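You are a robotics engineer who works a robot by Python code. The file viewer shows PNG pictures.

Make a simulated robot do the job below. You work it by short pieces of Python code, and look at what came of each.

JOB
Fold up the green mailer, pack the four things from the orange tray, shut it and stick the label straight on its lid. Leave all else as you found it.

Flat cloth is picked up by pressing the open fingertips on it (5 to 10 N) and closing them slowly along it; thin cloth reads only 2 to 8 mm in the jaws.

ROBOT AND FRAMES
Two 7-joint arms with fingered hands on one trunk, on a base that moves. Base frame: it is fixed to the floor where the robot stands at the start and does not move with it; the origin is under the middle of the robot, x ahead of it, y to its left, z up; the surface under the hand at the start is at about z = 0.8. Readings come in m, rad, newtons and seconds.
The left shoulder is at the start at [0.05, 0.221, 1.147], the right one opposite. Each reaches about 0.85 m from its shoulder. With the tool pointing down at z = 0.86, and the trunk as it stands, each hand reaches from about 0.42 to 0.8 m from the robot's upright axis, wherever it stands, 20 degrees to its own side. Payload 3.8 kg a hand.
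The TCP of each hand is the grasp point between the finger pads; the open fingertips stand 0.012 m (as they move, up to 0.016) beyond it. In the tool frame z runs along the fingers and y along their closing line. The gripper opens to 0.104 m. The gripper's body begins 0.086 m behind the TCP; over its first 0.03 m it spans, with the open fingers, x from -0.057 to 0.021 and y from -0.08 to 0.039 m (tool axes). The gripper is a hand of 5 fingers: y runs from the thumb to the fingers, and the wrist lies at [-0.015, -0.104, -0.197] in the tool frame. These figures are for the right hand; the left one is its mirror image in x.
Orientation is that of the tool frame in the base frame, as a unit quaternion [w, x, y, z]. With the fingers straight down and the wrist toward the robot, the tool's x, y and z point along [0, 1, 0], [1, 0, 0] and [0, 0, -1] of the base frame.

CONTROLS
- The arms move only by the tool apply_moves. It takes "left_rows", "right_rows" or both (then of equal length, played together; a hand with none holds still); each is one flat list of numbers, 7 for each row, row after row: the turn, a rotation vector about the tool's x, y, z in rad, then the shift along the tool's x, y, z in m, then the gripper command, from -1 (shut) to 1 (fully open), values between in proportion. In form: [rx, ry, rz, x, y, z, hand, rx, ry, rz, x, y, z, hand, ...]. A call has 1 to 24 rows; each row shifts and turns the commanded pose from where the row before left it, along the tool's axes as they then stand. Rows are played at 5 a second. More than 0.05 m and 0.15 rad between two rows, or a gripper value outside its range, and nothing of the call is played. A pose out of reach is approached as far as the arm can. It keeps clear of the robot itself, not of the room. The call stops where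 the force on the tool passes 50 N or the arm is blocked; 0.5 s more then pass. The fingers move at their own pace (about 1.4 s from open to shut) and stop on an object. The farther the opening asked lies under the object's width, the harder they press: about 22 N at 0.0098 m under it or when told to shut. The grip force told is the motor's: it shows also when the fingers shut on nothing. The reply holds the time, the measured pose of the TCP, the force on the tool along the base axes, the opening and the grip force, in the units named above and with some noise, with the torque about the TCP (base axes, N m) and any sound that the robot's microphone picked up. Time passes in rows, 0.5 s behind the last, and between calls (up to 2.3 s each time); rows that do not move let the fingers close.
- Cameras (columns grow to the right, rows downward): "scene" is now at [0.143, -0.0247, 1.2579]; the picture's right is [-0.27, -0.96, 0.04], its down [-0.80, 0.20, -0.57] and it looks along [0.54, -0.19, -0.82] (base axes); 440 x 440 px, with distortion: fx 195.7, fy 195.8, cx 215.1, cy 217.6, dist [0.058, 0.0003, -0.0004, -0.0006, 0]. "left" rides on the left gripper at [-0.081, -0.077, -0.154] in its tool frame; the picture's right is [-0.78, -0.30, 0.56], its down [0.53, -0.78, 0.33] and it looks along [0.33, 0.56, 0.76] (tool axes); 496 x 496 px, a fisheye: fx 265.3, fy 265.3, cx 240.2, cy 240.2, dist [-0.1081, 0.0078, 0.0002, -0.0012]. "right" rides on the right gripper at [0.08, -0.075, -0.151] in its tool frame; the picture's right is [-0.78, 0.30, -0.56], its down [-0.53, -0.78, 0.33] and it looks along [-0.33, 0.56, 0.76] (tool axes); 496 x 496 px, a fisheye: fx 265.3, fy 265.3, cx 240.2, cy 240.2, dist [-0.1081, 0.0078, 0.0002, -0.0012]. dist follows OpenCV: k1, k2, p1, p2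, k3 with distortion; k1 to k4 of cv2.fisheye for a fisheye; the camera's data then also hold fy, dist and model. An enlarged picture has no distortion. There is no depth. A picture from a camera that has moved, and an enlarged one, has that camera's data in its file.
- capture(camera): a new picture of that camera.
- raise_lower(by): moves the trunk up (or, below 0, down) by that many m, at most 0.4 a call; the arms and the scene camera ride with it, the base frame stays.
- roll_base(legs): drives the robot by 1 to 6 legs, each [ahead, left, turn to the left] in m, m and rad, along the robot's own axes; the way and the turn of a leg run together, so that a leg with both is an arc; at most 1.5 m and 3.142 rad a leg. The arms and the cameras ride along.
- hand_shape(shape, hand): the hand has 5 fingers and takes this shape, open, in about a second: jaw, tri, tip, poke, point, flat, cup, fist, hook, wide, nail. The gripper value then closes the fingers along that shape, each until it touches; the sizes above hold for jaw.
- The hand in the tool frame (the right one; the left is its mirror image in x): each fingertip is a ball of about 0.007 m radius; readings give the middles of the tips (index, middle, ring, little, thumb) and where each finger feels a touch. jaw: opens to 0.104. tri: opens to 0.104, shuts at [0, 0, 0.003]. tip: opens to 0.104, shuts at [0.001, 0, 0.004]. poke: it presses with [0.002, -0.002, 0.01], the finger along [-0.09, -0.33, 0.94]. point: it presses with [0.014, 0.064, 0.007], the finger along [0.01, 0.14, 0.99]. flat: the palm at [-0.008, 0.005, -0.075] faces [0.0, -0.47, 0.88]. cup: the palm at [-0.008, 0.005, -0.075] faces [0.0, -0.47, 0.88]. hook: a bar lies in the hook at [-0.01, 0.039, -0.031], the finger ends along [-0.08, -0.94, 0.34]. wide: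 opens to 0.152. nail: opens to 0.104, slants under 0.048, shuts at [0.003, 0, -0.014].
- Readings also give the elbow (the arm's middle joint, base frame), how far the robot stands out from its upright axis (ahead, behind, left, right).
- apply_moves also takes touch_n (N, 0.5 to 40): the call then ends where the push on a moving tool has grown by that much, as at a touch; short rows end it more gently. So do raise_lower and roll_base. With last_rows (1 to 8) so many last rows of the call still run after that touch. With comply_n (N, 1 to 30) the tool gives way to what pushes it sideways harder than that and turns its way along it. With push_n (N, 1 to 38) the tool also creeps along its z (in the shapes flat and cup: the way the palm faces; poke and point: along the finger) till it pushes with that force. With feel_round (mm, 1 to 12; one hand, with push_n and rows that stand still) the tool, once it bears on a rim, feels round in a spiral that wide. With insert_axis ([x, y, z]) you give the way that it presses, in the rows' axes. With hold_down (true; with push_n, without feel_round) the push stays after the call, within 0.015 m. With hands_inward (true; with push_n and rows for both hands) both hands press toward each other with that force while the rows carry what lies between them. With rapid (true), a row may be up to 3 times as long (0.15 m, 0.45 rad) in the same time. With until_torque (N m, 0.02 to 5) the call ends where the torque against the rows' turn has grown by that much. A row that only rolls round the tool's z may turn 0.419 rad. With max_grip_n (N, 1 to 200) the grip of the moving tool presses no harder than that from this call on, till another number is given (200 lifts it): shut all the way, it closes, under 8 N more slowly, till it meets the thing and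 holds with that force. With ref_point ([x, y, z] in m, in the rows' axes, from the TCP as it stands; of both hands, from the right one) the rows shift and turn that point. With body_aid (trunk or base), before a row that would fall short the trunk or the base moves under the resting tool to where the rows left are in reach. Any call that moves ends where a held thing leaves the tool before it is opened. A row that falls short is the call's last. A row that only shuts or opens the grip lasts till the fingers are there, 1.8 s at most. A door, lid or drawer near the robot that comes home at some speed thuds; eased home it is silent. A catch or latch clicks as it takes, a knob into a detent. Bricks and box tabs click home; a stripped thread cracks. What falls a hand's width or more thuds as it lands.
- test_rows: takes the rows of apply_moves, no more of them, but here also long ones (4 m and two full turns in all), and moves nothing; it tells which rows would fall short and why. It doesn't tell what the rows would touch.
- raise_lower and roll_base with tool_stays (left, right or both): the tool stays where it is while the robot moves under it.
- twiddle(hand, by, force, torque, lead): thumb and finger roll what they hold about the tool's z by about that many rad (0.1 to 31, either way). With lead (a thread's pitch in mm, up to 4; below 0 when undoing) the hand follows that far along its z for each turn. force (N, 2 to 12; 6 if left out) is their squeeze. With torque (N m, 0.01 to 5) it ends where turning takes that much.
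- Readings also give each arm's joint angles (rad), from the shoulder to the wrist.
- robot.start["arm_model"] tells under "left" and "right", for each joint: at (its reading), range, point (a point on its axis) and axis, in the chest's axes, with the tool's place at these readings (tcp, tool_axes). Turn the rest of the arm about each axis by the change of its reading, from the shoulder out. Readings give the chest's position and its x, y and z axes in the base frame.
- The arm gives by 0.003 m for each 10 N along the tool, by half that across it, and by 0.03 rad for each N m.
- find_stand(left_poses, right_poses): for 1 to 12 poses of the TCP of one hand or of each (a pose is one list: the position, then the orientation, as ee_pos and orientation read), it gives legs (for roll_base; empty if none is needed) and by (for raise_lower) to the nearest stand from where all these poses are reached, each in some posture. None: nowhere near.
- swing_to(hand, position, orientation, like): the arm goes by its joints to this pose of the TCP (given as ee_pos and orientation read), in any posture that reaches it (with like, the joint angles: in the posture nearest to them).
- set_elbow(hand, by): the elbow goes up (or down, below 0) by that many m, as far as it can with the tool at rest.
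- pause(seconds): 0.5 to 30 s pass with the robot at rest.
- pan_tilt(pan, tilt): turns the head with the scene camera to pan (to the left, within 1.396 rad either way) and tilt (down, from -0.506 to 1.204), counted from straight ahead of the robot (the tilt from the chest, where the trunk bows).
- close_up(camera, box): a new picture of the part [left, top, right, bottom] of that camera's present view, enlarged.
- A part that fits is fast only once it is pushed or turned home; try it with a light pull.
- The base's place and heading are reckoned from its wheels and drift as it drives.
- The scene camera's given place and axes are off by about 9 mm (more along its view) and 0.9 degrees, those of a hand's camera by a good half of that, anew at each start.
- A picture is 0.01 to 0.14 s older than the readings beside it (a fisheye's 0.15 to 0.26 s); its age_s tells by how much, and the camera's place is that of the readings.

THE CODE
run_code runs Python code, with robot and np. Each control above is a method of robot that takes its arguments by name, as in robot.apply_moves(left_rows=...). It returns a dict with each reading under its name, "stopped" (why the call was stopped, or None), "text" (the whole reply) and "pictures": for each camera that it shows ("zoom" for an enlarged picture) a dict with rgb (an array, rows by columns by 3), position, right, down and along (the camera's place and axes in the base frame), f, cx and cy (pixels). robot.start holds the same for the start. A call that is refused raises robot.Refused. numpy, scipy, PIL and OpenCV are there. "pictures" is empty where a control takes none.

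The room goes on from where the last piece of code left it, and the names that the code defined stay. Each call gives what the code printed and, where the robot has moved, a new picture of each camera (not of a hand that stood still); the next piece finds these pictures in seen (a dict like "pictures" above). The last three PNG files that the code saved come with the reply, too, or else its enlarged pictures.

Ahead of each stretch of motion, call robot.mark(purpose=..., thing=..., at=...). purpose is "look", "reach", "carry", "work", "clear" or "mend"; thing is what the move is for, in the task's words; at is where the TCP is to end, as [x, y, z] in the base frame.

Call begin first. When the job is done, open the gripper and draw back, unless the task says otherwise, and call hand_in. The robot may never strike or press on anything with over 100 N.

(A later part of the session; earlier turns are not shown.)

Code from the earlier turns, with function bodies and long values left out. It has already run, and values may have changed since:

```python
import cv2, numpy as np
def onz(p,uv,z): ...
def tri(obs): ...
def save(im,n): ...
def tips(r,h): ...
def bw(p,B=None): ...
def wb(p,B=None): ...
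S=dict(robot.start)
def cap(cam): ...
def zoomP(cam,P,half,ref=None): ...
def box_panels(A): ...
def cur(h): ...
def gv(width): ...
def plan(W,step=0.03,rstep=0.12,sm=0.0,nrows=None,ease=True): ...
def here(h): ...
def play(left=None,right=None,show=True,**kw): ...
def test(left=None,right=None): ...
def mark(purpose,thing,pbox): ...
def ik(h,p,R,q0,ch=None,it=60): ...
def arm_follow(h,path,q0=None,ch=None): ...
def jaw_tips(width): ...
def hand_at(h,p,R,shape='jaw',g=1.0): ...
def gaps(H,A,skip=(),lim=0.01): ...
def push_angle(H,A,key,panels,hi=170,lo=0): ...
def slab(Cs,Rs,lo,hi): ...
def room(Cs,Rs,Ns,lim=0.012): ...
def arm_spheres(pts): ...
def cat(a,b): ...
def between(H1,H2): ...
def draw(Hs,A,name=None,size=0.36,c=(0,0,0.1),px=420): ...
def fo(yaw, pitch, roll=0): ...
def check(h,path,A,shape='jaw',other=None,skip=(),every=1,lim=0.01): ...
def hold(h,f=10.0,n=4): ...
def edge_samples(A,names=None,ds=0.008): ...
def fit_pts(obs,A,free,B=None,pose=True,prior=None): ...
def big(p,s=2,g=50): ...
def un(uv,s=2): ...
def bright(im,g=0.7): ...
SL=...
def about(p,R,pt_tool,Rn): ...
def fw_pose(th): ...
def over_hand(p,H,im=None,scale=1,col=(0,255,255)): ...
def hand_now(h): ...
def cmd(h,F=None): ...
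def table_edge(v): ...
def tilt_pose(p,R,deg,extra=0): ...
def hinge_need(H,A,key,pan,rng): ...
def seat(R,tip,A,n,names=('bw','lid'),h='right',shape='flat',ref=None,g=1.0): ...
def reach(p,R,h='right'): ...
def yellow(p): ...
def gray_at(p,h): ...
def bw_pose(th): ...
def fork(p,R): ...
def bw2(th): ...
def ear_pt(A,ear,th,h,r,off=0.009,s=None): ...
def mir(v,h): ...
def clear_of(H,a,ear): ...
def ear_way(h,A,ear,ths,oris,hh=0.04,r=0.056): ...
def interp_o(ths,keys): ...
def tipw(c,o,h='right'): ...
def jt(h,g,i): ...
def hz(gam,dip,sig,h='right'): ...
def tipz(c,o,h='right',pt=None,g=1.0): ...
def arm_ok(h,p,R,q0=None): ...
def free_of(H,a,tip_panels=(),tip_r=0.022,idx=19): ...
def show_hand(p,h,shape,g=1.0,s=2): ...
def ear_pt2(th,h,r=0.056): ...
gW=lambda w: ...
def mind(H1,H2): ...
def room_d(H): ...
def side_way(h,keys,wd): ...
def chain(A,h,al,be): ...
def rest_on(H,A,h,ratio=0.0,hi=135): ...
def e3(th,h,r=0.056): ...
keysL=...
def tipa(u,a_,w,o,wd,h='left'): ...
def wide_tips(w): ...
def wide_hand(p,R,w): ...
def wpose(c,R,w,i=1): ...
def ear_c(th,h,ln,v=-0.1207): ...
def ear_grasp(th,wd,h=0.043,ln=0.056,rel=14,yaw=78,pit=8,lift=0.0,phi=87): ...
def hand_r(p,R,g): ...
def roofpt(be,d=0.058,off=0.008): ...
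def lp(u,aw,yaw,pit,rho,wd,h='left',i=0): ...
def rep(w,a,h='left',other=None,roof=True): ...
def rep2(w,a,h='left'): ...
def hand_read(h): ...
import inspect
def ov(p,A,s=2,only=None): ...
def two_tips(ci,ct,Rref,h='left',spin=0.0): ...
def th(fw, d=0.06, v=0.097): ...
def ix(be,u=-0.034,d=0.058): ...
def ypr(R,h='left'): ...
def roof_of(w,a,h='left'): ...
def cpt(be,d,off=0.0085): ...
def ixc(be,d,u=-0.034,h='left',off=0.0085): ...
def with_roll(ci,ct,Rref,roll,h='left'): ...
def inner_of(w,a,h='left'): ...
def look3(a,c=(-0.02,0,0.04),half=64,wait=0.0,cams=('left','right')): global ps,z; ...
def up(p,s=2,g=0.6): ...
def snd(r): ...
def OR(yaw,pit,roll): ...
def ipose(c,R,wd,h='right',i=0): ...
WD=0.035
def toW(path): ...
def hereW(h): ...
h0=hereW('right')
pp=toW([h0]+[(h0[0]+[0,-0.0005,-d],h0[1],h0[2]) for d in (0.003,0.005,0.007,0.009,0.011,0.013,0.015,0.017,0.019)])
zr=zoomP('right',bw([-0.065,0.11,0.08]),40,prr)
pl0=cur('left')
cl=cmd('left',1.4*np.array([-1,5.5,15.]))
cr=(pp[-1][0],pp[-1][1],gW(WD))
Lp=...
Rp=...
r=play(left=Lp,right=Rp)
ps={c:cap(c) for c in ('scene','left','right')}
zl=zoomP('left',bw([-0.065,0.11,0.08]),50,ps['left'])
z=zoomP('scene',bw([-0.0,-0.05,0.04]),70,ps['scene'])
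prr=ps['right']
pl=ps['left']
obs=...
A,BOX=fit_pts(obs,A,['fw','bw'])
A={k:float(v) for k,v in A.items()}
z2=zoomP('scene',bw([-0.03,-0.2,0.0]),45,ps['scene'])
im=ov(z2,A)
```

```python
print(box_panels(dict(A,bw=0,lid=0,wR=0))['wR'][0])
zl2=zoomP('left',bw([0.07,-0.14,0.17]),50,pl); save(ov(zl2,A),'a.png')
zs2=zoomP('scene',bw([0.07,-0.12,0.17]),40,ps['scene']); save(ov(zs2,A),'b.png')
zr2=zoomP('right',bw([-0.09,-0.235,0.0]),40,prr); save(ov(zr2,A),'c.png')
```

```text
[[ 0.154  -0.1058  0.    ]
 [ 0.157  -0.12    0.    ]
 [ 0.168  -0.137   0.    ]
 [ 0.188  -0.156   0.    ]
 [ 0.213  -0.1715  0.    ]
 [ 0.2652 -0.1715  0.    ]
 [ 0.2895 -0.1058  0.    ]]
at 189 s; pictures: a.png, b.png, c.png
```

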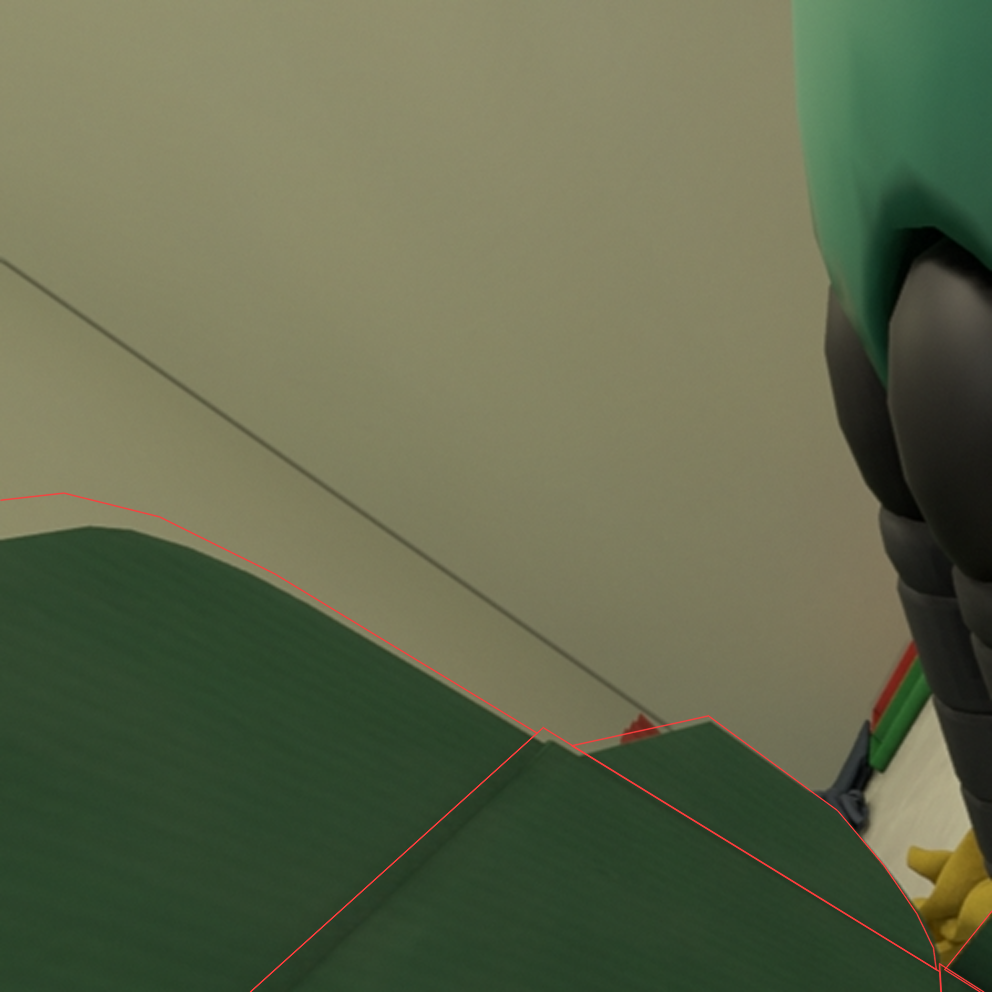

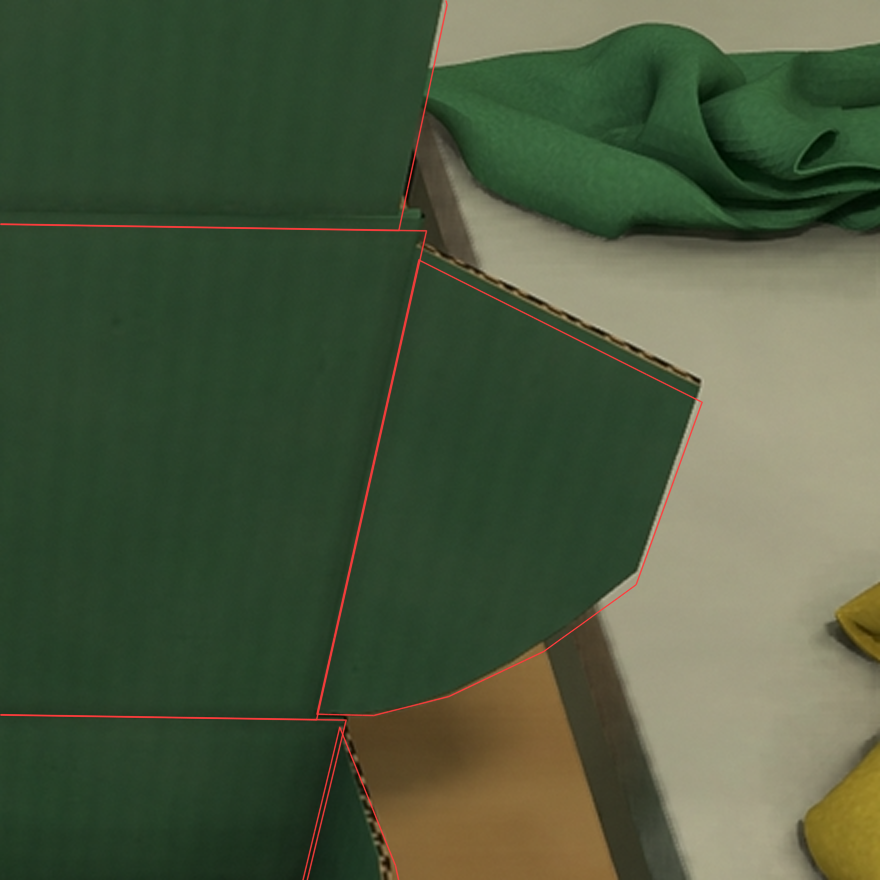

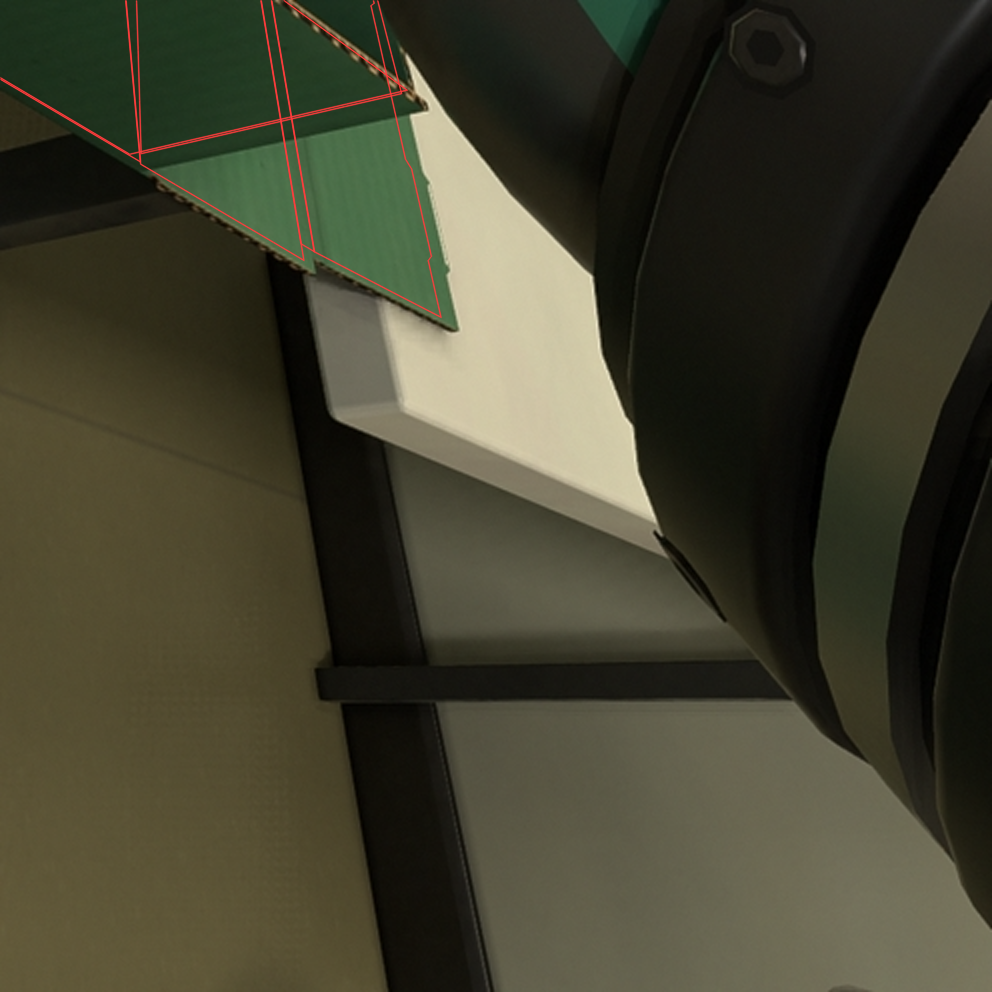

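```python
X,e=tri([(z2,un((637,665))),(zr2,un((402,408)))]); print(wb(X),e, wb(onz(z2,un((637,665)),0.8)), wb(onz(z2,un((607,582)),0.8)),wb(onz(z2,un((400,178)),0.8)))
X,e=tri([(z2,un((610,699))),(zr2,un((333,417)))]); print(wb(X),e)
# probe the room model
for c in ((-0.09,-0.225,-0.01),(-0.105,-0.25,-0.01),(-0.05,-0.18,-0.01),(-0.05,-0.18,-0.07),(0.05,-0.27,0.03)):
    print(c,room(np.array([c]),np.array([0.001]),np.array(['x']),lim=0.1))
A['lid']=-2.0
# left: central hold
def thumb_pose(c,R,wd,h): return ipose(c,R,wd,h,4)
for pit in (-15,-19,-23):
    R=OR(0,pit,0); w=thumb_pose((-0.0837,0.02,0.05),R,0.104,'left'); T=w[0]+np.array([mir(t,'left') for t in jaw_tips(0.104)])@R.T
    w=(w[0]-[0,0,T[:3,2].min()-0.009],w[1],w[2]); T=w[0]+np.array([mir(t,'left') for t in jaw_tips(0.104)])@R.T
    print(pit,w[0].round(4),T.round(3).tolist(),gaps(hand_at('left',*w[:2],'jaw',1.0),A,lim=0.015),round(reach(w[0],w[1],'left'),3))
```

```text
[-0.0981 -0.2366 -0.0006] [0.0013, 0.0013] [-0.0969 -0.2365  0.    ] [-0.0722 -0.2349  0.    ] [ 0.0725 -0.2055  0.    ]
[-0.0984 -0.2366 -0.0215] [0.0012, 0.0012]
(-0.09, -0.225, -0.01) ['bench:x 51.6', 'white:x 9.0']
(-0.105, -0.25, -0.01) ['bench:x 74.9', 'white:x 10.7']
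(-0.05, -0.18, -0.01) ['bench:x 8.8', 'white:x 52.3']
(-0.05, -0.18, -0.07) ['bench:x 35.4', 'white:x 65.7']
(0.05, -0.27, 0.03) ['bench:x 67.7', 'white:x 31.0', 'yellow:x 11.4']
-15 [-0.0252  0.02    0.0281] [[0.031, 0.014, 0.01], [0.031, 0.031, 0.009], [0.033, 0.048, 0.013], [0.035, 0.063, 0.032], [-0.084, 0.02, 0.042]] ['base:middle -2.8', 'fw:thumb -9.8'] 0.403
-19 [-0.0263  0.02    0.032 ] [[0.028, 0.014, 0.01], [0.028, 0.031, 0.009], [0.03, 0.048, 0.012], [0.034, 0.063, 0.031], [-0.084, 0.02, 0.05]] ['base:middle -2.8', 'fw:thumb -9.5'] 0.414
-23 [-0.0277  0.02    0.0357] [[0.025, 0.014, 0.01], [0.025, 0.031, 0.009], [0.028, 0.048, 0.012], [0.032, 0.063, 0.031], [-0.084, 0.02, 0.057]] ['base:middle -2.7', 'fw:thumb -6.9'] 0.425
at 189 s; pictures: none, as the robot has not moved
```

```python
l0=here('left'); r0=hereW('right')
LH=(np.array([0.005,0.032,0.016]),OR(-50,0,0),gv(0.035))
La=(l0[0]+[-0.003,-0.002,0.058],OR(-86,0,4),gv(0.035)); Lb=(np.array([0.002,0.075,0.100]),OR(-70,0,2),gv(0.035)); Lc=(np.array([0.005,0.035,0.07]),OR(-54,0,0),gv(0.035))
Lp=plan([l0,La,Lb,Lc,LH],nrows=15,sm=0.015)
RW0=ipose((0.050,-0.138,0.160),hz(12,22,90),WD); RW1=ipose((0.078,-0.138,0.160),hz(12,22,90),WD)
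Ra=(np.array([-0.085,0.03,0.112]),OR(3,26,-6),gv(WD)); Rb=(np.array([-0.03,-0.09,0.140]),OR(8,52,-2),gv(WD))
Rp=plan([r0,Ra,Rb,RW0],nrows=15,sm=0.03)
HRs=[cat(hand_at('right',w[0],w[1],'jaw',w[2]),arm_spheres(f[2])) for w,f in zip(Rp,arm_follow('right',Rp))]
check('left',Lp,A,other=HRs); print()
check('right',Rp+[RW1],A)
test(left=Lp,right=toW(Rp));
```

```text
0 [0.007 0.118 0.03 ] ['ebL:middle 6.0', 'oL:middle 8.9', 'iL:middle 2.2'] [] palm-middle 24 [ 0.73  0.67 -0.65  1.77  1.36 -1.38 -0.91] 
1 [0.007 0.118 0.039] ['ebL:middle 6.8', 'oL:middle 9.6', 'iL:middle 2.9'] [] palm-middle 25 [ 0.74  0.68 -0.64  1.79  1.36 -1.39 -0.89] 
2 [0.006 0.117 0.057] ['ebL:middle 8.4', 'sL:little 7.0', 'iL:middle 4.3'] [] palm-index 31 [ 0.76  0.68 -0.63  1.82  1.37 -1.41 -0.84] 
3 [0.005 0.117 0.075] ['sL:ring 7.5', 'iL:middle 5.8'] [] index-index 38 [ 0.79  0.69 -0.62  1.84  1.37 -1.44 -0.8 ] 
4 [0.004 0.112 0.089] [] [] index-index 44 [ 0.81  0.69 -0.61  1.87  1.36 -1.45 -0.73] 
5 [0.003 0.102 0.092] [] [] index-index 47 [ 0.81  0.67 -0.62  1.9   1.32 -1.43 -0.63] 
6 [0.003 0.092 0.095] ['sL:thumb 9.5'] [] index-index 50 [ 0.81  0.66 -0.63  1.92  1.27 -1.42 -0.52] 
7 [0.002 0.081 0.098] [] [] index-index 55 [ 0.81  0.64 -0.65  1.95  1.21 -1.41 -0.42] 
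8 [0.002 0.071 0.097] [] [] index-index 60 [ 0.81  0.62 -0.66  1.96  1.15 -1.4  -0.32] 
9 [0.003 0.061 0.089] ['lid:little 8.8'] [] index-index 69 [ 0.8   0.6  -0.69  1.97  1.08 -1.38 -0.24] 
10 [0.004 0.051 0.082] ['lid:little 6.5'] [] index-index 80 [ 0.79  0.58 -0.71  1.97  1.01 -1.37 -0.15] 
11 [0.005 0.041 0.074] ['lid:little 4.4'] [] index-index 87 [ 0.78  0.55 -0.73  1.97  0.93 -1.36 -0.06] 
12 [0.005 0.034 0.06 ] ['bw:little 8.8', 'lid:little 2.9'] [] cam-cam 94 [ 0.76  0.54 -0.75  1.97  0.87 -1.33 -0.01] 
13 [0.005 0.033 0.043] ['bw:little 4.2', 'lid:little 2.2'] [] cam-cam 95 [ 0.72  0.54 -0.77  1.96  0.83 -1.3   0.01] 
14 [0.005 0.032 0.025] ['base:index 9.4', 'bw:little 1.8', 'lid:little 2.9'] ['bench:index 11.4'] cam-cam 99 [ 0.69  0.53 -0.78  1.94  0.79 -1.26  0.02] 
15 [0.005 0.032 0.016] ['base:index 0.6', 'bw:little 1.7', 'lid:little 6.2'] ['bench:index 2.6'] cam-cam 102 [ 0.68  0.53 -0.79  1.93  0.77 -1.24  0.03] 

0 [-0.088  0.102  0.092] ['sL:index 6.4', 'iL:index 7.2'] []  [ 0.66 -0.02 -1.29  2.03 -0.5  -1.98  1.01] 
1 [-0.088  0.092  0.095] [] []  [ 0.66  0.02 -1.29  2.08 -0.51 -1.97  1.01] 
2 [-0.087  0.071  0.1  ] [] []  [ 0.66  0.11 -1.29  2.17 -0.52 -1.95  1.01] 
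3 [-0.086  0.051  0.106] [] []  [ 0.65  0.19 -1.29  2.25 -0.53 -1.92  1.01] 
4 [-0.084  0.031  0.112] [] []  [ 0.65  0.29 -1.29  2.33 -0.54 -1.88  1.02] 
5 [-0.076  0.011  0.116] [] []  [ 0.64  0.39 -1.29  2.39 -0.57 -1.81  1.06] 
6 [-0.068 -0.008  0.121] [] []  [ 0.64  0.51 -1.29  2.44 -0.6  -1.72  1.11] 
7 [-0.059 -0.027  0.125] [] []  [ 0.63  0.63 -1.29  2.48 -0.63 -1.62  1.17] 
8 [-0.05  -0.046  0.13 ] [] []  [ 0.62  0.75 -1.28  2.51 -0.68 -1.51  1.25] 
9 [-0.042 -0.065  0.134] [] []  [ 0.64  0.87 -1.3   2.51 -0.73 -1.43  1.36] IK 0.002
10 [-0.033 -0.083  0.138] [] []  [ 0.64  0.99 -1.31  2.51 -0.8  -1.34  1.49] IK 0.001
11 [-0.019 -0.099  0.14 ] [] []  [ 0.64  1.07 -1.3   2.48 -0.88 -1.24  1.61] 
12 [-0.002 -0.113  0.139] [] []  [ 0.64  1.12 -1.29  2.42 -0.97 -1.17  1.74] 
13 [ 0.014 -0.126  0.139] [] []  [ 0.65  1.16 -1.28  2.35 -1.08 -1.11  1.88] 
14 [ 0.031 -0.14   0.139] ['wR:ring 6.9'] []  [ 0.65  1.17 -1.27  2.27 -1.19 -1.07  2.02] 
15 [ 0.039 -0.146  0.139] ['wR:ring -1.9'] []  [ 0.66  1.18 -1.27  2.22 -1.24 -1.05  2.09] 
16 [ 0.067 -0.146  0.139] ['wR:middle -8.7'] []  [ 0.7   1.13 -1.25  2.14 -1.22 -1.    2.11] 
TEST 15 rows: right hand would fall short: row 9 (row 9: joint 4 at its end (1 is at the shoulder); short by 0.011 m and 0.035 rad; another posture of the arm reaches the last pose; with body_aid the robot looks for a place from which the rows are in reach)
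left fingertips at the last pose, as now bent (base frame): [[0.411, -0.151, 0.812], [0.427, -0.145, 0.812], [0.443, -0.14, 0.816], [0.457, -0.139, 0.828], [0.403, -0.108, 0.813]]
right fingertips at the last pose, as now bent (base frame): [[0.388, -0.302, 0.961], [0.384, -0.319, 0.96], [0.378, -0.335, 0.963], [0.364, -0.348, 0.969], [0.367, -0.304, 0.915]]
at 189 s; pictures: scene
```

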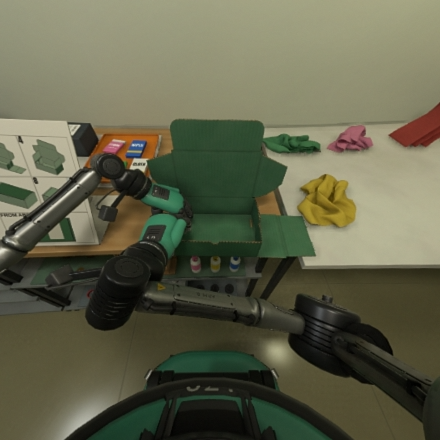

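```python
LH=(np.array([-0.008,0.032,0.017]),OR(-45,0,0),gv(0.035))
La=(l0[0]+[-0.003,-0.002,0.058],OR(-86,0,4),gv(0.035)); Lb=(np.array([-0.004,0.075,0.102]),OR(-68,0,2),gv(0.035)); Lc=(np.array([-0.008,0.035,0.07]),OR(-50,0,0),gv(0.035))
Lp=plan([l0,La,Lb,Lc,LH],nrows=15,sm=0.015)
RW0=ipose((0.044,-0.138,0.155),hz(12,20,90),WD); RW1=ipose((0.078,-0.138,0.155),hz(12,20,90),WD)
Ra=(np.array([-0.08,0.03,0.108]),OR(6,36,-6),gv(WD)); Rb=(np.array([-0.025,-0.075,0.122]),OR(12,58,-2),gv(WD))
Rp=plan([r0,Ra,Rb,RW0],nrows=15,sm=0.03)
HRs=[cat(hand_at('right',w[0],w[1],'jaw',w[2]),arm_spheres(f[2])) for w,f in zip(Rp,arm_follow('right',Rp))]
check('left',Lp,A,other=HRs,every=2); print()
HL=hand_at('left',LH[0],LH[1],'jaw',LH[2])
keysR=[(-0.100,0.060,-13,42,16,12),(-0.061,0.060,-13,42,16,12),(-0.061,0.064,10,44,16,16),(-0.059,0.078,30,52,18,34),(-0.05,0.098,50,66,23,58),(-0.036,0.114,70,76,27,78),(-0.022,0.117,90,79,32,86),(-0.014,0.116,108,81,37,90)]
WS=side_way('right',keysR,0.07)
Rc=(np.array([-0.02,-0.155,0.12]),hz(20,22,78),gv(0.05)); Rd=(np.array([-0.125,-0.16,0.05]),hz(36,20,35),gv(0.07))
Rq=plan([RW1,Rc,Rd,WS[0],WS[1]],step=0.028,rstep=0.14,sm=0.02)
check('right',Rp+Rq,dict(A,wR=-8),other=HL,every=1)
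test(left=Lp,right=toW(Rp));
```

```text
0 [0.007 0.118 0.03 ] ['ebL:middle 6.0', 'oL:middle 8.9', 'iL:middle 2.2'] [] palm-middle 24 [ 0.73  0.67 -0.65  1.77  1.36 -1.38 -0.91] 
2 [0.006 0.117 0.059] ['ebL:middle 8.4', 'sL:little 7.0', 'iL:middle 4.4'] [] palm-middle 30 [ 0.77  0.69 -0.63  1.82  1.37 -1.41 -0.84] 
4 [0.003 0.111 0.09 ] [] [] index-index 39 [ 0.8   0.69 -0.61  1.88  1.35 -1.44 -0.7 ] 
6 [-0.001  0.091  0.097] [] [] index-index 41 [ 0.8   0.67 -0.63  1.95  1.25 -1.41 -0.48] 
8 [-0.004  0.071  0.099] [] [] index-index 47 [ 0.8   0.63 -0.66  2.    1.13 -1.4  -0.27] 
10 [-0.006  0.052  0.084] [] [] index-index 63 [ 0.77  0.6  -0.7   2.03  0.97 -1.37 -0.08] 
12 [-0.008  0.035  0.064] [] [] index-index 88 [ 0.73  0.55 -0.75  2.04  0.81 -1.36  0.1 ] 
14 [-0.008  0.033  0.026] [] [] cam-cam 94 [ 0.66  0.55 -0.79  2.01  0.7  -1.28  0.15] 

0 [-0.088  0.102  0.092] ['sL:index 6.4', 'iL:index 7.2'] [] ring-wrist -29 [ 0.66 -0.02 -1.29  2.03 -0.5  -1.98  1.01] 
1 [-0.087  0.093  0.094] [] [] middle-wrist -31 [ 0.66  0.03 -1.3   2.08 -0.52 -1.96  1.02] 
2 [-0.085  0.075  0.098] [] [] palm-cam -29 [ 0.66  0.13 -1.33  2.16 -0.56 -1.91  1.04] 
3 [-0.083  0.057  0.102] [] [] palm-cam -33 [ 0.67  0.23 -1.37  2.24 -0.61 -1.85  1.07] 
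4 [-0.081  0.038  0.106] [] [] palm-cam -37 [ 0.67  0.34 -1.4   2.31 -0.67 -1.79  1.11] 
5 [-0.074  0.019  0.109] [] [] palm-cam -38 [ 0.67  0.46 -1.42  2.36 -0.71 -1.71  1.17] 
6 [-0.065  0.001  0.112] [] [] palm-cam -18 [ 0.68  0.58 -1.43  2.4  -0.75 -1.61  1.24] 
7 [-0.055 -0.018  0.114] [] [] palm-cam 4 [ 0.68  0.69 -1.43  2.42 -0.8  -1.52  1.33] 
8 [-0.045 -0.036  0.117] [] [] palm-cam 26 [ 0.69  0.81 -1.44  2.43 -0.86 -1.42  1.43] 
9 [-0.036 -0.055  0.119] [] [] thumb-cam 47 [ 0.69  0.91 -1.44  2.42 -0.94 -1.33  1.55] 
10 [-0.025 -0.073  0.122] [] [] cam-cam 56 [ 0.69  1.   -1.44  2.4  -1.02 -1.26  1.67] 
11 [-0.013 -0.09   0.124] [] [] cam-cam 60 [ 0.7   1.06 -1.43  2.37 -1.08 -1.21  1.78] 
12 [ 0.001 -0.106  0.127] [] [] cam-cam 66 [ 0.71  1.1  -1.42  2.33 -1.14 -1.17  1.88] 
13 [ 0.014 -0.122  0.129] [] [] cam-cam 76 [ 0.72  1.14 -1.41  2.28 -1.2  -1.14  1.99] 
14 [ 0.027 -0.138  0.132] [] [] cam-cam 88 [ 0.73  1.16 -1.4   2.23 -1.27 -1.13  2.09] 
15 [ 0.034 -0.146  0.133] [] [] cam-cam 95 [ 0.73  1.17 -1.39  2.2  -1.3  -1.12  2.14] 
16 [ 0.068 -0.146  0.133] ['wR:index -6.5'] [] cam-cam 91 [ 0.78  1.11 -1.36  2.11 -1.26 -1.06  2.16] 
17 [ 0.055 -0.148  0.131] ['wR:middle 3.8'] [] cam-cam 94 [ 0.76  1.14 -1.37  2.14 -1.28 -1.07  2.19] 
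18 [ 0.029 -0.15   0.127] [] [] cam-cam 102 [ 0.72  1.2  -1.39  2.2  -1.3  -1.11  2.25] 
19 [ 0.003 -0.153  0.124] [] [] cam-cam 114 [ 0.68  1.25 -1.42  2.26 -1.34 -1.15  2.31] 
20 [-0.022 -0.155  0.118] [] [] cam-cam 129 [ 0.63  1.29 -1.45  2.31 -1.38 -1.19  2.39] 
21 [-0.042 -0.156  0.105] [] [] cam-cam 141 [ 0.59  1.3  -1.47  2.32 -1.39 -1.24  2.5 ] 
22 [-0.062 -0.157  0.092] [] [] cam-cam 155 [ 0.54  1.3  -1.5   2.33 -1.41 -1.29  2.61] 
23 [-0.082 -0.158  0.079] [] [] index-index 166 [ 0.49  1.29 -1.53  2.33 -1.43 -1.33  2.73] 
24 [-0.101 -0.159  0.066] [] [] index-index 176 [ 0.45  1.29 -1.56  2.33 -1.44 -1.37  2.85] 
25 [-0.121 -0.16   0.052] [] [] index-index 186 [ 0.41  1.29 -1.6   2.32 -1.46 -1.4   2.97] 
26 [-0.127 -0.157  0.029] [] [] index-index 188 [-0.4   1.09 -0.76  2.29 -1.57 -1.11  3.  ] IK 0.009
27 [-0.129 -0.154  0.003] [] [] index-index 190 [-0.76  0.86 -0.37  2.26 -1.62 -0.85  3.  ] IK 0.046
28 [-0.131 -0.151 -0.022] [] [] index-index 193 [-0.77  0.86 -0.37  2.23 -1.46 -0.81  3.  ] IK 0.081
29 [-0.106 -0.15  -0.027] ['oR:index -2.5', 'sR:index 0.2', 'iR:index 3.2'] ['white:ring 2.2'] index-index 182 [-0.71  0.7  -0.32  2.18 -1.46 -0.63  3.  ] IK 0.066
30 [-0.093 -0.15  -0.027] ['oR:index -4.3', 'sR:index -6.2', 'iR:index -5.4'] ['bench:index 9.6', 'white:ring 1.6'] thumb-index 173 [-0.64  0.7  -0.34  2.16 -1.43 -0.62  3.  ] IK 0.060
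TEST 15 rows: every row is in reach
left fingertips at the last pose, as now bent (base frame): [[0.401, -0.146, 0.813], [0.416, -0.139, 0.813], [0.432, -0.132, 0.817], [0.446, -0.13, 0.829], [0.389, -0.104, 0.814]]
right fingertips at the last pose, as now bent (base frame): [[0.382, -0.3, 0.956], [0.379, -0.317, 0.955], [0.373, -0.333, 0.958], [0.359, -0.345, 0.964], [0.364, -0.302, 0.909]]
at 189 s; pictures: scene
```

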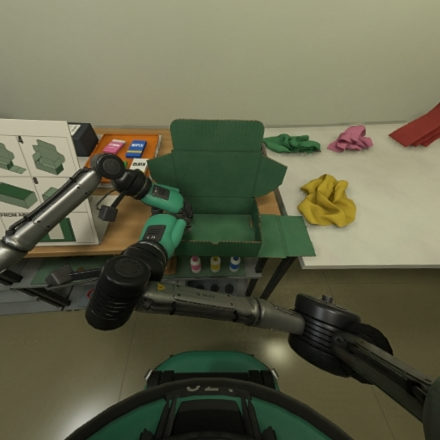

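```python
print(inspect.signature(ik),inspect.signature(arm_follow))
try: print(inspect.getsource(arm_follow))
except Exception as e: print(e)
pinchR=(np.array([-0.004,-0.1155,0.032]),mir_R(OR(-88,0,6)) if 'mir_R' in globals() else np.diag([1,-1,1])@OR(-88,0,6)@np.diag([-1,1,1]),-1.0)
def MR(R): return np.diag([1,-1,1])@R@np.diag([-1,1,1])
back=plan([pinchR]+WS[::-1],step=0.03,rstep=0.15)
try:
    fol=arm_follow('right',back,q0=np.array([0.6,0.85,-0.6,2.0,1.25,-1.2,-0.87]))
    for w,f in zip(back,fol): print(w[0].round(3),f[0].round(2),round(f[1],4))
except Exception as e: print(e)
```

```text
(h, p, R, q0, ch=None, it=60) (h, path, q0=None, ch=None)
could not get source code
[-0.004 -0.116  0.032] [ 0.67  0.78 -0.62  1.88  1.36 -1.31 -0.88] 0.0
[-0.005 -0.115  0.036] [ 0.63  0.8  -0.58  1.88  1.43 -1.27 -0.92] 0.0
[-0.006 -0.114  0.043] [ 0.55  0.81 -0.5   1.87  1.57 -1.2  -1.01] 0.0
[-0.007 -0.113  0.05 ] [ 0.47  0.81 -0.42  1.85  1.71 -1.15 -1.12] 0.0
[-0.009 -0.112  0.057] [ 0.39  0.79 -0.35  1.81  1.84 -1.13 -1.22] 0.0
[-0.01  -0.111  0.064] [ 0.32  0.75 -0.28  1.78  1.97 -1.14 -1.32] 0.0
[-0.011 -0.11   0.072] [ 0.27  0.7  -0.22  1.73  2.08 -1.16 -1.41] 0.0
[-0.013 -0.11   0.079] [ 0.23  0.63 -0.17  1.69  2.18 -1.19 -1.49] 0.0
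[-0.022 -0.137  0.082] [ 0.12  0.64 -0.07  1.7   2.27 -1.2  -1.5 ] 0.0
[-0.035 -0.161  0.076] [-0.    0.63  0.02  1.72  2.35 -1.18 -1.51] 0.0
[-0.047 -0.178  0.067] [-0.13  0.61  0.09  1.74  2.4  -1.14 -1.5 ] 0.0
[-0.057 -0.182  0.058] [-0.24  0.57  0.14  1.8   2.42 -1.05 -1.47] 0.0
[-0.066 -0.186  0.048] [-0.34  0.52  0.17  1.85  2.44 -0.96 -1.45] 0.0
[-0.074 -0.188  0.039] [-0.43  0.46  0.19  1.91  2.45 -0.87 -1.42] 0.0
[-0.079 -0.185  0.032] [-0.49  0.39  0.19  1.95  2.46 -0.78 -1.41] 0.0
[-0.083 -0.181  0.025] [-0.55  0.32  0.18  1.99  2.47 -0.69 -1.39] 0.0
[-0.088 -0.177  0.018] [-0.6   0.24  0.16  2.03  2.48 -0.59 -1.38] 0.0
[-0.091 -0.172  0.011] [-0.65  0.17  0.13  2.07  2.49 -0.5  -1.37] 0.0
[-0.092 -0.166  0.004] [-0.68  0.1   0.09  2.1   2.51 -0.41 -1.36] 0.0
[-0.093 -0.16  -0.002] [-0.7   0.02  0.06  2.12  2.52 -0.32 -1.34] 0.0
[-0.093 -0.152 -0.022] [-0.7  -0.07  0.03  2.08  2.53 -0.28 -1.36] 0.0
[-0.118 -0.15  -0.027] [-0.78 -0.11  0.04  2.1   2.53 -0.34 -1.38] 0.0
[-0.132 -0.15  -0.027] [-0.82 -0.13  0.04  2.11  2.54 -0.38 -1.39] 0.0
at 189 s; pictures: none, as the robot has not moved
```

```python
def to_touch(w,A,key,panels,target,dirn,h='right',lo=-40,hi=40):
    # slide pose along dirn until its least gap to the panel (at the target angle) is zero
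    def gp(s):
        H=hand_at(h,w[0]+s*np.array(dirn),w[1],'jaw',w[2]); a=dict(A,**{key:target})
        g=gaps(H,a,skip=tuple(k for k in box_panels(a) if k not in panels),lim=0.2)
        return min(float(x.split()[-1]) for x in g),g
    s=-0.06
    while gp(s)[0]>0.3 and s<0.08: s+=max(0.0003,gp(s)[0]*0.0007)
    return (w[0]+s*np.array(dirn),w[1],w[2]),gp(s)[1]
Rw=OR(52,30,-32)
w=ipose((0.05,-0.135,0.150),Rw,WD)
RW0,g0=to_touch(w,A,'wR',['wR','lid'],16,(1,0,0)); RW1,g1=to_touch(w,A,'wR',['wR'],-11,(1,0,0))
print(RW0[0],g0,RW1[0],g1,gaps(hand_at('right',RW1[0],RW1[1],'jaw',RW1[2]),dict(A,wR=-11),lim=0.02)); print((RW1[0]+np.array(jaw_tips(WD))@Rw.T).round(3))
RW0=(RW0[0]-[0.004,0,0],RW0[1],RW0[2])
Ra=(np.array([-0.078,0.025,0.108]),OR(12,24,-12),gv(WD)); Rb=(np.array([-0.02,-0.065,0.116]),OR(45,24,-28),gv(WD))
Rp=plan([r0,Ra,Rb,RW0],nrows=15,sm=0.03)
Rc=(np.array([-0.03,-0.145,0.125]),OR(55,42,-42),gv(0.05)); Rd=(np.array([-0.125,-0.16,0.05]),hz(44,22,28),gv(0.07))
Rq=plan([RW1,Rc,Rd,WS[0],WS[1]],step=0.028,rstep=0.14,sm=0.02)
check('right',Rp+Rq,dict(A,wR=-8),every=1)
HRs=[cat(hand_at('right',w[0],w[1],'jaw',w[2]),arm_spheres(f[2])) for w,f in zip(Rp,arm_follow('right',Rp))]
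check('left',Lp,A,other=HRs,every=2)
test(left=Lp,right=toW(Rp));
```

```text
[ 0.0244 -0.1561  0.1432] ['lid:middle 32.9', 'wR:little 0.1'] [ 0.0478 -0.1561  0.1432] ['wR:ring 0.2'] ['lid:middle 18.0', 'wR:ring 0.2']
[[ 0.06  -0.135  0.15 ]
 [ 0.069 -0.147  0.158]
 [ 0.075 -0.159  0.168]
 [ 0.073 -0.17   0.186]
 [ 0.036 -0.174  0.128]]
0 [-0.088  0.102  0.092] ['sL:index 6.4', 'iL:index 7.2'] []  [ 0.66 -0.02 -1.29  2.03 -0.5  -1.98  1.01] 
1 [-0.087  0.091  0.094] [] []  [ 0.67  0.03 -1.29  2.08 -0.49 -1.96  0.99] 
2 [-0.084  0.07   0.099] [] []  [ 0.67  0.12 -1.28  2.17 -0.48 -1.93  0.96] 
3 [-0.081  0.048  0.103] [] []  [ 0.67  0.22 -1.28  2.26 -0.47 -1.89  0.93] 
4 [-0.077  0.027  0.107] [] []  [ 0.67  0.33 -1.27  2.34 -0.44 -1.83  0.91] 
5 [-0.068  0.01   0.109] [] []  [ 0.68  0.44 -1.24  2.4  -0.38 -1.74  0.87] 
6 [-0.058 -0.005  0.111] [] []  [ 0.7   0.54 -1.21  2.43 -0.31 -1.63  0.83] 
7 [-0.049 -0.021  0.112] [] []  [ 0.71  0.65 -1.18  2.47 -0.24 -1.52  0.79] 
8 [-0.039 -0.036  0.113] [] []  [ 0.72  0.76 -1.15  2.49 -0.17 -1.39  0.75] 
9 [-0.029 -0.051  0.115] [] []  [ 0.74  0.88 -1.12  2.5  -0.1  -1.26  0.71] 
10 [-0.019 -0.068  0.117] [] []  [ 0.75  0.99 -1.09  2.5  -0.03 -1.11  0.68] 
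11 [-0.01  -0.088  0.123] [] []  [ 0.75  1.1  -1.05  2.5  -0.01 -0.99  0.7 ] 
12 [-0.001 -0.107  0.129] [] []  [ 0.74  1.2  -1.02  2.5   0.   -0.87  0.73] 
13 [ 0.007 -0.127  0.134] [] []  [ 0.73  1.29 -0.99  2.48 -0.   -0.75  0.78] 
14 [ 0.016 -0.146  0.14 ] [] []  [ 0.71  1.38 -0.96  2.46 -0.03 -0.63  0.83] 
15 [ 0.02  -0.156  0.143] [] []  [ 0.71  1.42 -0.94  2.44 -0.05 -0.57  0.87] 
16 [ 0.048 -0.156  0.143] ['wR:ring -2.0'] []  [ 0.76  1.34 -0.95  2.35  0.05 -0.55  0.76] 
17 [ 0.035 -0.154  0.14 ] [] []  [ 0.67  1.36 -0.92  2.39 -0.14 -0.57  0.9 ] 
18 [ 0.009 -0.151  0.134] [] []  [ 0.49  1.4  -0.89  2.46 -0.51 -0.63  1.16] 
19 [-0.018 -0.147  0.128] [] []  [ 0.36  1.41 -0.91  2.51 -0.83 -0.73  1.34] 
20 [-0.035 -0.146  0.121] [] []  [ 0.3   1.42 -0.96  2.51 -1.03 -0.81  1.53] 
21 [-0.044 -0.147  0.114] [] []  [ 0.26  1.44 -0.97  2.51 -1.09 -0.85  1.7 ] 
22 [-0.053 -0.149  0.107] [] []  [ 0.23  1.44 -0.99  2.51 -1.15 -0.89  1.88] 
23 [-0.061 -0.15   0.1  ] [] []  [ 0.19  1.45 -1.01  2.5  -1.21 -0.93  2.04] 
24 [-0.07  -0.151  0.093] [] []  [ 0.16  1.45 -1.02  2.48 -1.26 -0.97  2.2 ] 
25 [-0.079 -0.153  0.087] [] []  [ 0.13  1.44 -1.04  2.47 -1.3  -1.    2.35] 
26 [-0.087 -0.154  0.08 ] [] []  [ 0.1   1.43 -1.06  2.45 -1.34 -1.04  2.5 ] 
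27 [-0.096 -0.155  0.073] [] []  [ 0.08  1.42 -1.08  2.43 -1.38 -1.07  2.64] 
28 [-0.104 -0.157  0.066] [] []  [ 0.05  1.41 -1.1   2.41 -1.41 -1.1   2.78] 
29 [-0.113 -0.158  0.06 ] [] []  [ 0.03  1.39 -1.12  2.39 -1.43 -1.13  2.92] 
30 [-0.122 -0.159  0.053] [] []  [-0.69  1.14 -0.39  2.39 -1.57 -0.88  3.  ] IK 0.004
31 [-0.127 -0.158  0.033] [] []  [-0.86  0.87 -0.2   2.35 -1.65 -0.7   3.  ] IK 0.040
32 [-0.129 -0.154  0.006] [] []  [-0.88  0.77 -0.2   2.29 -1.62 -0.67  3.  ] IK 0.057
33 [-0.131 -0.151 -0.021] [] []  [-0.89  0.54 -0.17  2.23 -1.65 -0.5   3.  ] IK 0.076
34 [-0.107 -0.15  -0.027] ['oR:index -2.3', 'sR:index 0.5', 'iR:index 3.6'] ['white:ring 2.2']  [-0.8   0.39 -0.14  2.18 -1.66 -0.35  3.  ] IK 0.065
35 [-0.093 -0.15  -0.027] ['oR:index -4.3', 'sR:index -6.2', 'iR:index -5.4'] ['bench:index 9.6', 'white:ring 1.6']  [-0.74  0.39 -0.15  2.15 -1.64 -0.34  3.  ] IK 0.056
0 [0.007 0.118 0.03 ] ['ebL:middle 6.0', 'oL:middle 8.9', 'iL:middle 2.2'] [] palm-middle 24 [ 0.73  0.67 -0.65  1.77  1.36 -1.38 -0.91] 
2 [0.006 0.117 0.059] ['ebL:middle 8.4', 'sL:little 7.0', 'iL:middle 4.4'] [] palm-middle 27 [ 0.77  0.69 -0.63  1.82  1.37 -1.41 -0.84] 
4 [0.003 0.111 0.09 ] [] [] index-index 36 [ 0.8   0.69 -0.61  1.88  1.35 -1.44 -0.7 ] 
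6 [-0.001  0.091  0.097] [] [] index-index 30 [ 0.8   0.67 -0.63  1.95  1.25 -1.41 -0.48] 
8 [-0.004  0.071  0.099] [] [] index-index 27 [ 0.8   0.63 -0.66  2.    1.13 -1.4  -0.27] 
10 [-0.006  0.052  0.084] [] [] index-index 38 [ 0.77  0.6  -0.7   2.03  0.97 -1.37 -0.08] 
12 [-0.008  0.035  0.064] [] [] palm-index 68 [ 0.73  0.55 -0.75  2.04  0.81 -1.36  0.1 ] 
14 [-0.008  0.033  0.026] [] [] palm-index 122 [ 0.66  0.55 -0.79  2.01  0.7  -1.28  0.15] 
TEST 15 rows: every row is in reach
left fingertips at the last pose, as now bent (base frame): [[0.401, -0.146, 0.813], [0.416, -0.139, 0.813], [0.432, -0.132, 0.817], [0.446, -0.13, 0.829], [0.389, -0.104, 0.814]]
right fingertips at the last pose, as now bent (base frame): [[0.373, -0.293, 0.951], [0.376, -0.308, 0.958], [0.377, -0.321, 0.969], [0.373, -0.33, 0.987], [0.336, -0.318, 0.929]]
at 189 s; pictures: scene
```

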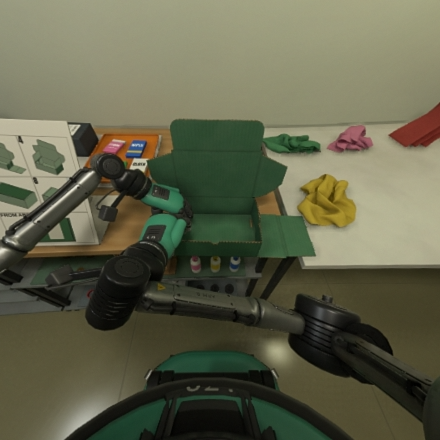

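```python
Rw=OR(80,38,-25)
w=ipose((0.03,-0.140,0.135),Rw,WD)
RW0,g0=to_touch(w,A,'wR',['wR','lid'],16,(1,0,0)); RW1,g1=to_touch(w,A,'wR',['wR'],-11,(1,0,0))
print(RW0[0],g0,RW1[0],g1,gaps(hand_at('right',RW1[0],RW1[1],'jaw',RW1[2]),dict(A,wR=-11),lim=0.02)); print((RW1[0]+np.array(jaw_tips(WD))@Rw.T).round(3))
RW0=(RW0[0]-[0.004,0,0],RW0[1],RW0[2])
Ra=(np.array([-0.078,0.025,0.108]),OR(14,22,-12),gv(WD)); Rb=(np.array([-0.025,-0.065,0.114]),OR(52,22,-25),gv(WD))
Rp=plan([r0,Ra,Rb,RW0],nrows=16,sm=0.03)
Rc=(np.array([-0.045,-0.175,0.11]),hz(74,32,72),gv(0.06)); Rd=(np.array([-0.135,-0.165,0.045]),hz(58,20,34),gv(0.07))
Rq=plan([RW1,Rc,Rd,WS[0],WS[1]],step=0.028,rstep=0.14,sm=0.02)
check('right',Rp+Rq,dict(A,wR=-8),every=1)
test(right=toW(Rp));
```

```text
[ 0.0186 -0.1632  0.1245] ['lid:ring 45.4', 'wR:little 0.2'] [ 0.0473 -0.1632  0.1245] ['wR:little 0.2'] ['wR:little 0.2']
[[ 0.047 -0.14   0.135]
 [ 0.062 -0.147  0.14 ]
 [ 0.074 -0.155  0.149]
 [ 0.079 -0.168  0.165]
 [ 0.045 -0.182  0.107]]
0 [-0.088  0.102  0.092] ['sL:index 6.4', 'iL:index 7.2'] []  [ 0.66 -0.02 -1.29  2.03 -0.5  -1.98  1.01] 
1 [-0.087  0.09   0.094] [] []  [ 0.67  0.04 -1.28  2.09 -0.49 -1.96  0.98] 
2 [-0.083  0.066  0.099] [] []  [ 0.67  0.14 -1.27  2.19 -0.46 -1.92  0.94] 
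3 [-0.08   0.042  0.104] [] []  [ 0.67  0.25 -1.25  2.29 -0.42 -1.86  0.9 ] 
4 [-0.075  0.02   0.108] [] []  [ 0.67  0.38 -1.22  2.38 -0.36 -1.77  0.86] 
5 [-0.066  0.005  0.109] [] []  [ 0.68  0.49 -1.19  2.43 -0.28 -1.66  0.81] 
6 [-0.058 -0.009  0.11 ] [] []  [ 0.68  0.61 -1.15  2.47 -0.19 -1.53  0.77] 
7 [-0.049 -0.024  0.111] [] []  [ 0.69  0.73 -1.1   2.49 -0.1  -1.39  0.72] 
8 [-0.041 -0.038  0.112] [] []  [ 0.7   0.85 -1.07  2.51 -0.   -1.24  0.67] 
9 [-0.032 -0.053  0.113] [] []  [ 0.72  0.97 -1.03  2.5   0.1  -1.08  0.62] 
10 [-0.024 -0.068  0.114] [] []  [ 0.73  1.1  -1.01  2.49  0.19 -0.88  0.56] 
11 [-0.017 -0.086  0.116] [] []  [ 0.72  1.24 -0.98  2.46  0.27 -0.63  0.54] 
12 [-0.01  -0.103  0.118] [] []  [ 0.73  1.35 -0.98  2.4   0.35 -0.38  0.49] 
13 [-0.003 -0.12   0.12 ] [] []  [ 0.85  1.43 -1.11  2.32  0.57 -0.14  0.29] 
14 [ 0.004 -0.137  0.122] [] []  [ 1.63  1.47 -1.91  2.22  0.25  0.11  0.66] 
15 [ 0.011 -0.155  0.124] [] []  [ 1.72  1.47 -2.01  2.11  0.18  0.32  0.73] 
16 [ 0.015 -0.163  0.125] [] []  [ 1.72  1.46 -2.01  2.05  0.17  0.42  0.73] 
17 [ 0.047 -0.163  0.125] ['wR:little -2.9'] []  [ 1.72  1.36 -1.99  1.93  0.21  0.45  0.74] 
18 [ 0.038 -0.164  0.123] ['wR:little 5.3'] []  [ 1.7   1.38 -1.99  1.94  0.24  0.49  0.74] 
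19 [ 0.018 -0.167  0.12 ] [] []  [ 1.66  1.41 -2.    1.94  0.32  0.57  0.76] 
20 [-0.001 -0.169  0.117] [] []  [ 1.62  1.44 -2.02  1.95  0.39  0.65  0.78] 
21 [-0.02  -0.172  0.114] [] []  [ 1.58  1.46 -2.04  1.95  0.45  0.73  0.81] 
22 [-0.04  -0.174  0.111] [] []  [ 1.54  1.48 -2.06  1.95  0.51  0.81  0.84] 
23 [-0.056 -0.174  0.102] [] []  [ 1.49  1.51 -2.09  2.    0.65  0.83  0.76] 
24 [-0.071 -0.172  0.091] [] []  [ 1.43  1.53 -2.13  2.06  0.81  0.83  0.65] 
25 [-0.086 -0.17   0.081] [] []  [ 1.37  1.54 -2.17  2.11  0.97  0.86  0.53] 
26 [-0.1   -0.169  0.07 ] [] []  [ 1.31  1.53 -2.22  2.15  1.12  0.92  0.43] 
27 [-0.115 -0.167  0.059] [] []  [ 1.25  1.51 -2.26  2.19  1.26  1.    0.35] 
28 [-0.13  -0.166  0.049] [] []  [ 1.19  1.47 -2.3   2.22  1.38  1.1   0.28] 
29 [-0.134 -0.163  0.033] [] []  [ 1.13  1.37 -2.33  2.21  1.52  1.23  0.25] 
30 [-0.134 -0.159  0.015] [] ['white:little 11.2']  [ 1.07  1.25 -2.32  2.18  1.66  1.37  0.24] 
31 [-0.133 -0.155 -0.004] [] ['white:ring 11.3']  [ 0.99  1.15 -2.28  2.15  1.78  1.49  0.26] 
32 [-0.132 -0.151 -0.022] [] []  [ 0.92  1.05 -2.24  2.12  1.9   1.58  0.3 ] 
33 [-0.107 -0.15  -0.027] ['oR:index -2.1', 'sR:index 0.8', 'iR:index 3.9'] ['white:ring 2.3']  [ 0.95  1.03 -2.2   2.09  1.98  1.55  0.32] 
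34 [-0.093 -0.15  -0.027] ['oR:index -4.3', 'sR:index -6.2', 'iR:index -5.4'] ['bench:index 9.6', 'white:ring 1.6']  [ 0.97  1.02 -2.18  2.07  2.    1.52  0.33] 
TEST 16 rows: right hand would fall short: row 14 (row 14: the arm can't take that pose from this posture; short by 0.008 m and 0.035 rad; another posture of the arm reaches the last pose; with body_aid the robot looks for a place from which the rows are in reach)
right fingertips at the last pose, as now bent (base frame): [[0.354, -0.29, 0.936], [0.365, -0.303, 0.941], [0.373, -0.315, 0.95], [0.375, -0.327, 0.966], [0.336, -0.327, 0.908]]
at 189 s; pictures: scene
```

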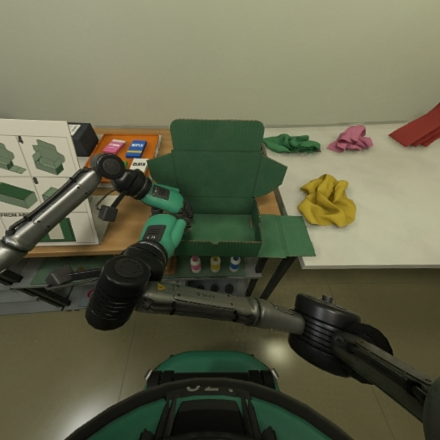

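```python
def elbow_to(h,w,q,by):
    # follow the null space until the elbow has moved by 'by' in height
    q=np.array(q,float); ez=lambda q: arm_follow(h,[w],q0=q)[0][2][1][2]
    z0=ez(q)
    for it in range(200):
        best=None
        for j in (0,1,2):
            for s in (-0.03,0.03):
                q2=q.copy(); q2[j]+=s; f=arm_follow(h,[w],q0=q2)[0]
                if f[1]<1e-3 and (best is None or np.sign(by)*f[2][1][2]>np.sign(by)*best[2][1][2]): best=f
        if best is None or np.sign(by)*(best[2][1][2]-ez(q))<1e-5: break
        q=best[0]
        if abs(best[2][1][2]-z0)>=abs(by): break
    return q,ez(q)-z0
Rw=OR(52,30,-32)
w=ipose((0.05,-0.135,0.150),Rw,WD)
RW0,g0=to_touch(w,A,'wR',['wR','lid'],16,(1,0,0)); RW1,g1=to_touch(w,A,'wR',['wR'],-11,(1,0,0))
RW0=(RW0[0]-[0.004,0,0],RW0[1],RW0[2])
Ra=(np.array([-0.078,0.025,0.108]),OR(12,24,-12),gv(WD)); Rb=(np.array([-0.02,-0.065,0.116]),OR(45,24,-28),gv(WD))
Rp=plan([r0,Ra,Rb,RW0],nrows=15,sm=0.03)
f=arm_follow('right',Rp+[RW1]); print(f[-1][0].round(2),np.round(f[-1][2],3))
Rc=(np.array([-0.03,-0.150,0.122]),OR(58,42,-40),gv(0.05)); Rd=(np.array([-0.128,-0.16,0.05]),hz(48,22,28),gv(0.07))
Rq=plan([RW1,Rc,Rd,WS[0],WS[1]],step=0.028,rstep=0.14,sm=0.02)
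for by in (-0.12,-0.2):
    q1,dz=elbow_to('right',RW1,f[-1][0],by); print('by',by,q1.round(2),dz)
    for w,ff in zip(Rq[::2],arm_follow('right',Rq,q0=q1)[::2]): print(w[0].round(3),ff[0].round(2),round(ff[1],4),ff[2][1].round(3))
```

```text
[ 0.76  1.34 -0.95  2.35  0.05 -0.55  0.76] [[-0.411 -0.147  0.346]
 [-0.41  -0.216  0.346]
 [-0.397 -0.302  0.33 ]
 [-0.34  -0.494  0.282]
 [-0.259 -0.424  0.263]
 [-0.134 -0.24   0.243]
 [-0.087 -0.217  0.227]]
by -0.12 [ 0.76  1.34 -0.95  2.35  0.05 -0.55  0.76] 0.0
[ 0.048 -0.156  0.143] [ 0.76  1.34 -0.95  2.35  0.05 -0.55  0.76] 0.0 [-0.41  -0.216  0.346]
[ 0.009 -0.153  0.133] [ 0.49  1.43 -0.87  2.45 -0.53 -0.56  1.22] 0.0 [-0.41  -0.216  0.346]
[-0.035 -0.151  0.118] [ 0.28  1.5  -0.92  2.49 -1.1  -0.72  1.69] 0.0001 [-0.41  -0.216  0.346]
[-0.053 -0.152  0.105] [ 0.21  1.51 -0.96  2.48 -1.23 -0.81  2.03] 0.0 [-0.41  -0.216  0.346]
[-0.071 -0.154  0.092] [ 0.15  1.51 -1.    2.46 -1.33 -0.89  2.33] 0.0 [-0.41  -0.216  0.346]
[-0.089 -0.156  0.079] [ 0.1   1.49 -1.05  2.43 -1.4  -0.98  2.61] 0.0 [-0.41  -0.216  0.346]
[-0.107 -0.158  0.065] [ 0.05  1.46 -1.09  2.4  -1.46 -1.05  2.88] 0.0 [-0.41  -0.216  0.346]
[-0.125 -0.16   0.052] [-0.85  1.06 -0.19  2.4  -1.62 -0.74  3.  ] 0.0194 [-0.41  -0.216  0.346]
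[-0.13  -0.154  0.005] [-0.9   0.78 -0.18  2.29 -1.61 -0.64  3.  ] 0.0589 [-0.41  -0.216  0.346]
[-0.107 -0.15  -0.027] [-0.71  0.56 -0.26  2.18 -1.53 -0.5   3.  ] 0.0395 [-0.41  -0.216  0.346]
by -0.2 [ 0.76  1.34 -0.95  2.35  0.05 -0.55  0.76] 0.0
[ 0.048 -0.156  0.143] [ 0.76  1.34 -0.95  2.35  0.05 -0.55  0.76] 0.0 [-0.41  -0.216  0.346]
[ 0.009 -0.153  0.133] [ 0.49  1.43 -0.87  2.45 -0.53 -0.56  1.22] 0.0 [-0.41  -0.216  0.346]
[-0.035 -0.151  0.118] [ 0.28  1.5  -0.92  2.49 -1.1  -0.72  1.69] 0.0001 [-0.41  -0.216  0.346]
[-0.053 -0.152  0.105] [ 0.21  1.51 -0.96  2.48 -1.23 -0.81  2.03] 0.0 [-0.41  -0.216  0.346]
[-0.071 -0.154  0.092] [ 0.15  1.51 -1.    2.46 -1.33 -0.89  2.33] 0.0 [-0.41  -0.216  0.346]
[-0.089 -0.156  0.079] [ 0.1   1.49 -1.05  2.43 -1.4  -0.98  2.61] 0.0 [-0.41  -0.216  0.346]
[-0.107 -0.158  0.065] [ 0.05  1.46 -1.09  2.4  -1.46 -1.05  2.88] 0.0 [-0.41  -0.216  0.346]
[-0.125 -0.16   0.052] [-0.85  1.06 -0.19  2.4  -1.62 -0.74  3.  ] 0.0194 [-0.41  -0.216  0.346]
[-0.13  -0.154  0.005] [-0.9   0.78 -0.18  2.29 -1.61 -0.64  3.  ] 0.0589 [-0.41  -0.216  0.346]
[-0.107 -0.15  -0.027] [-0.71  0.56 -0.26  2.18 -1.53 -0.5   3.  ] 0.0395 [-0.41  -0.216  0.346]
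at 189 s; pictures: none, as the robot has not moved
```

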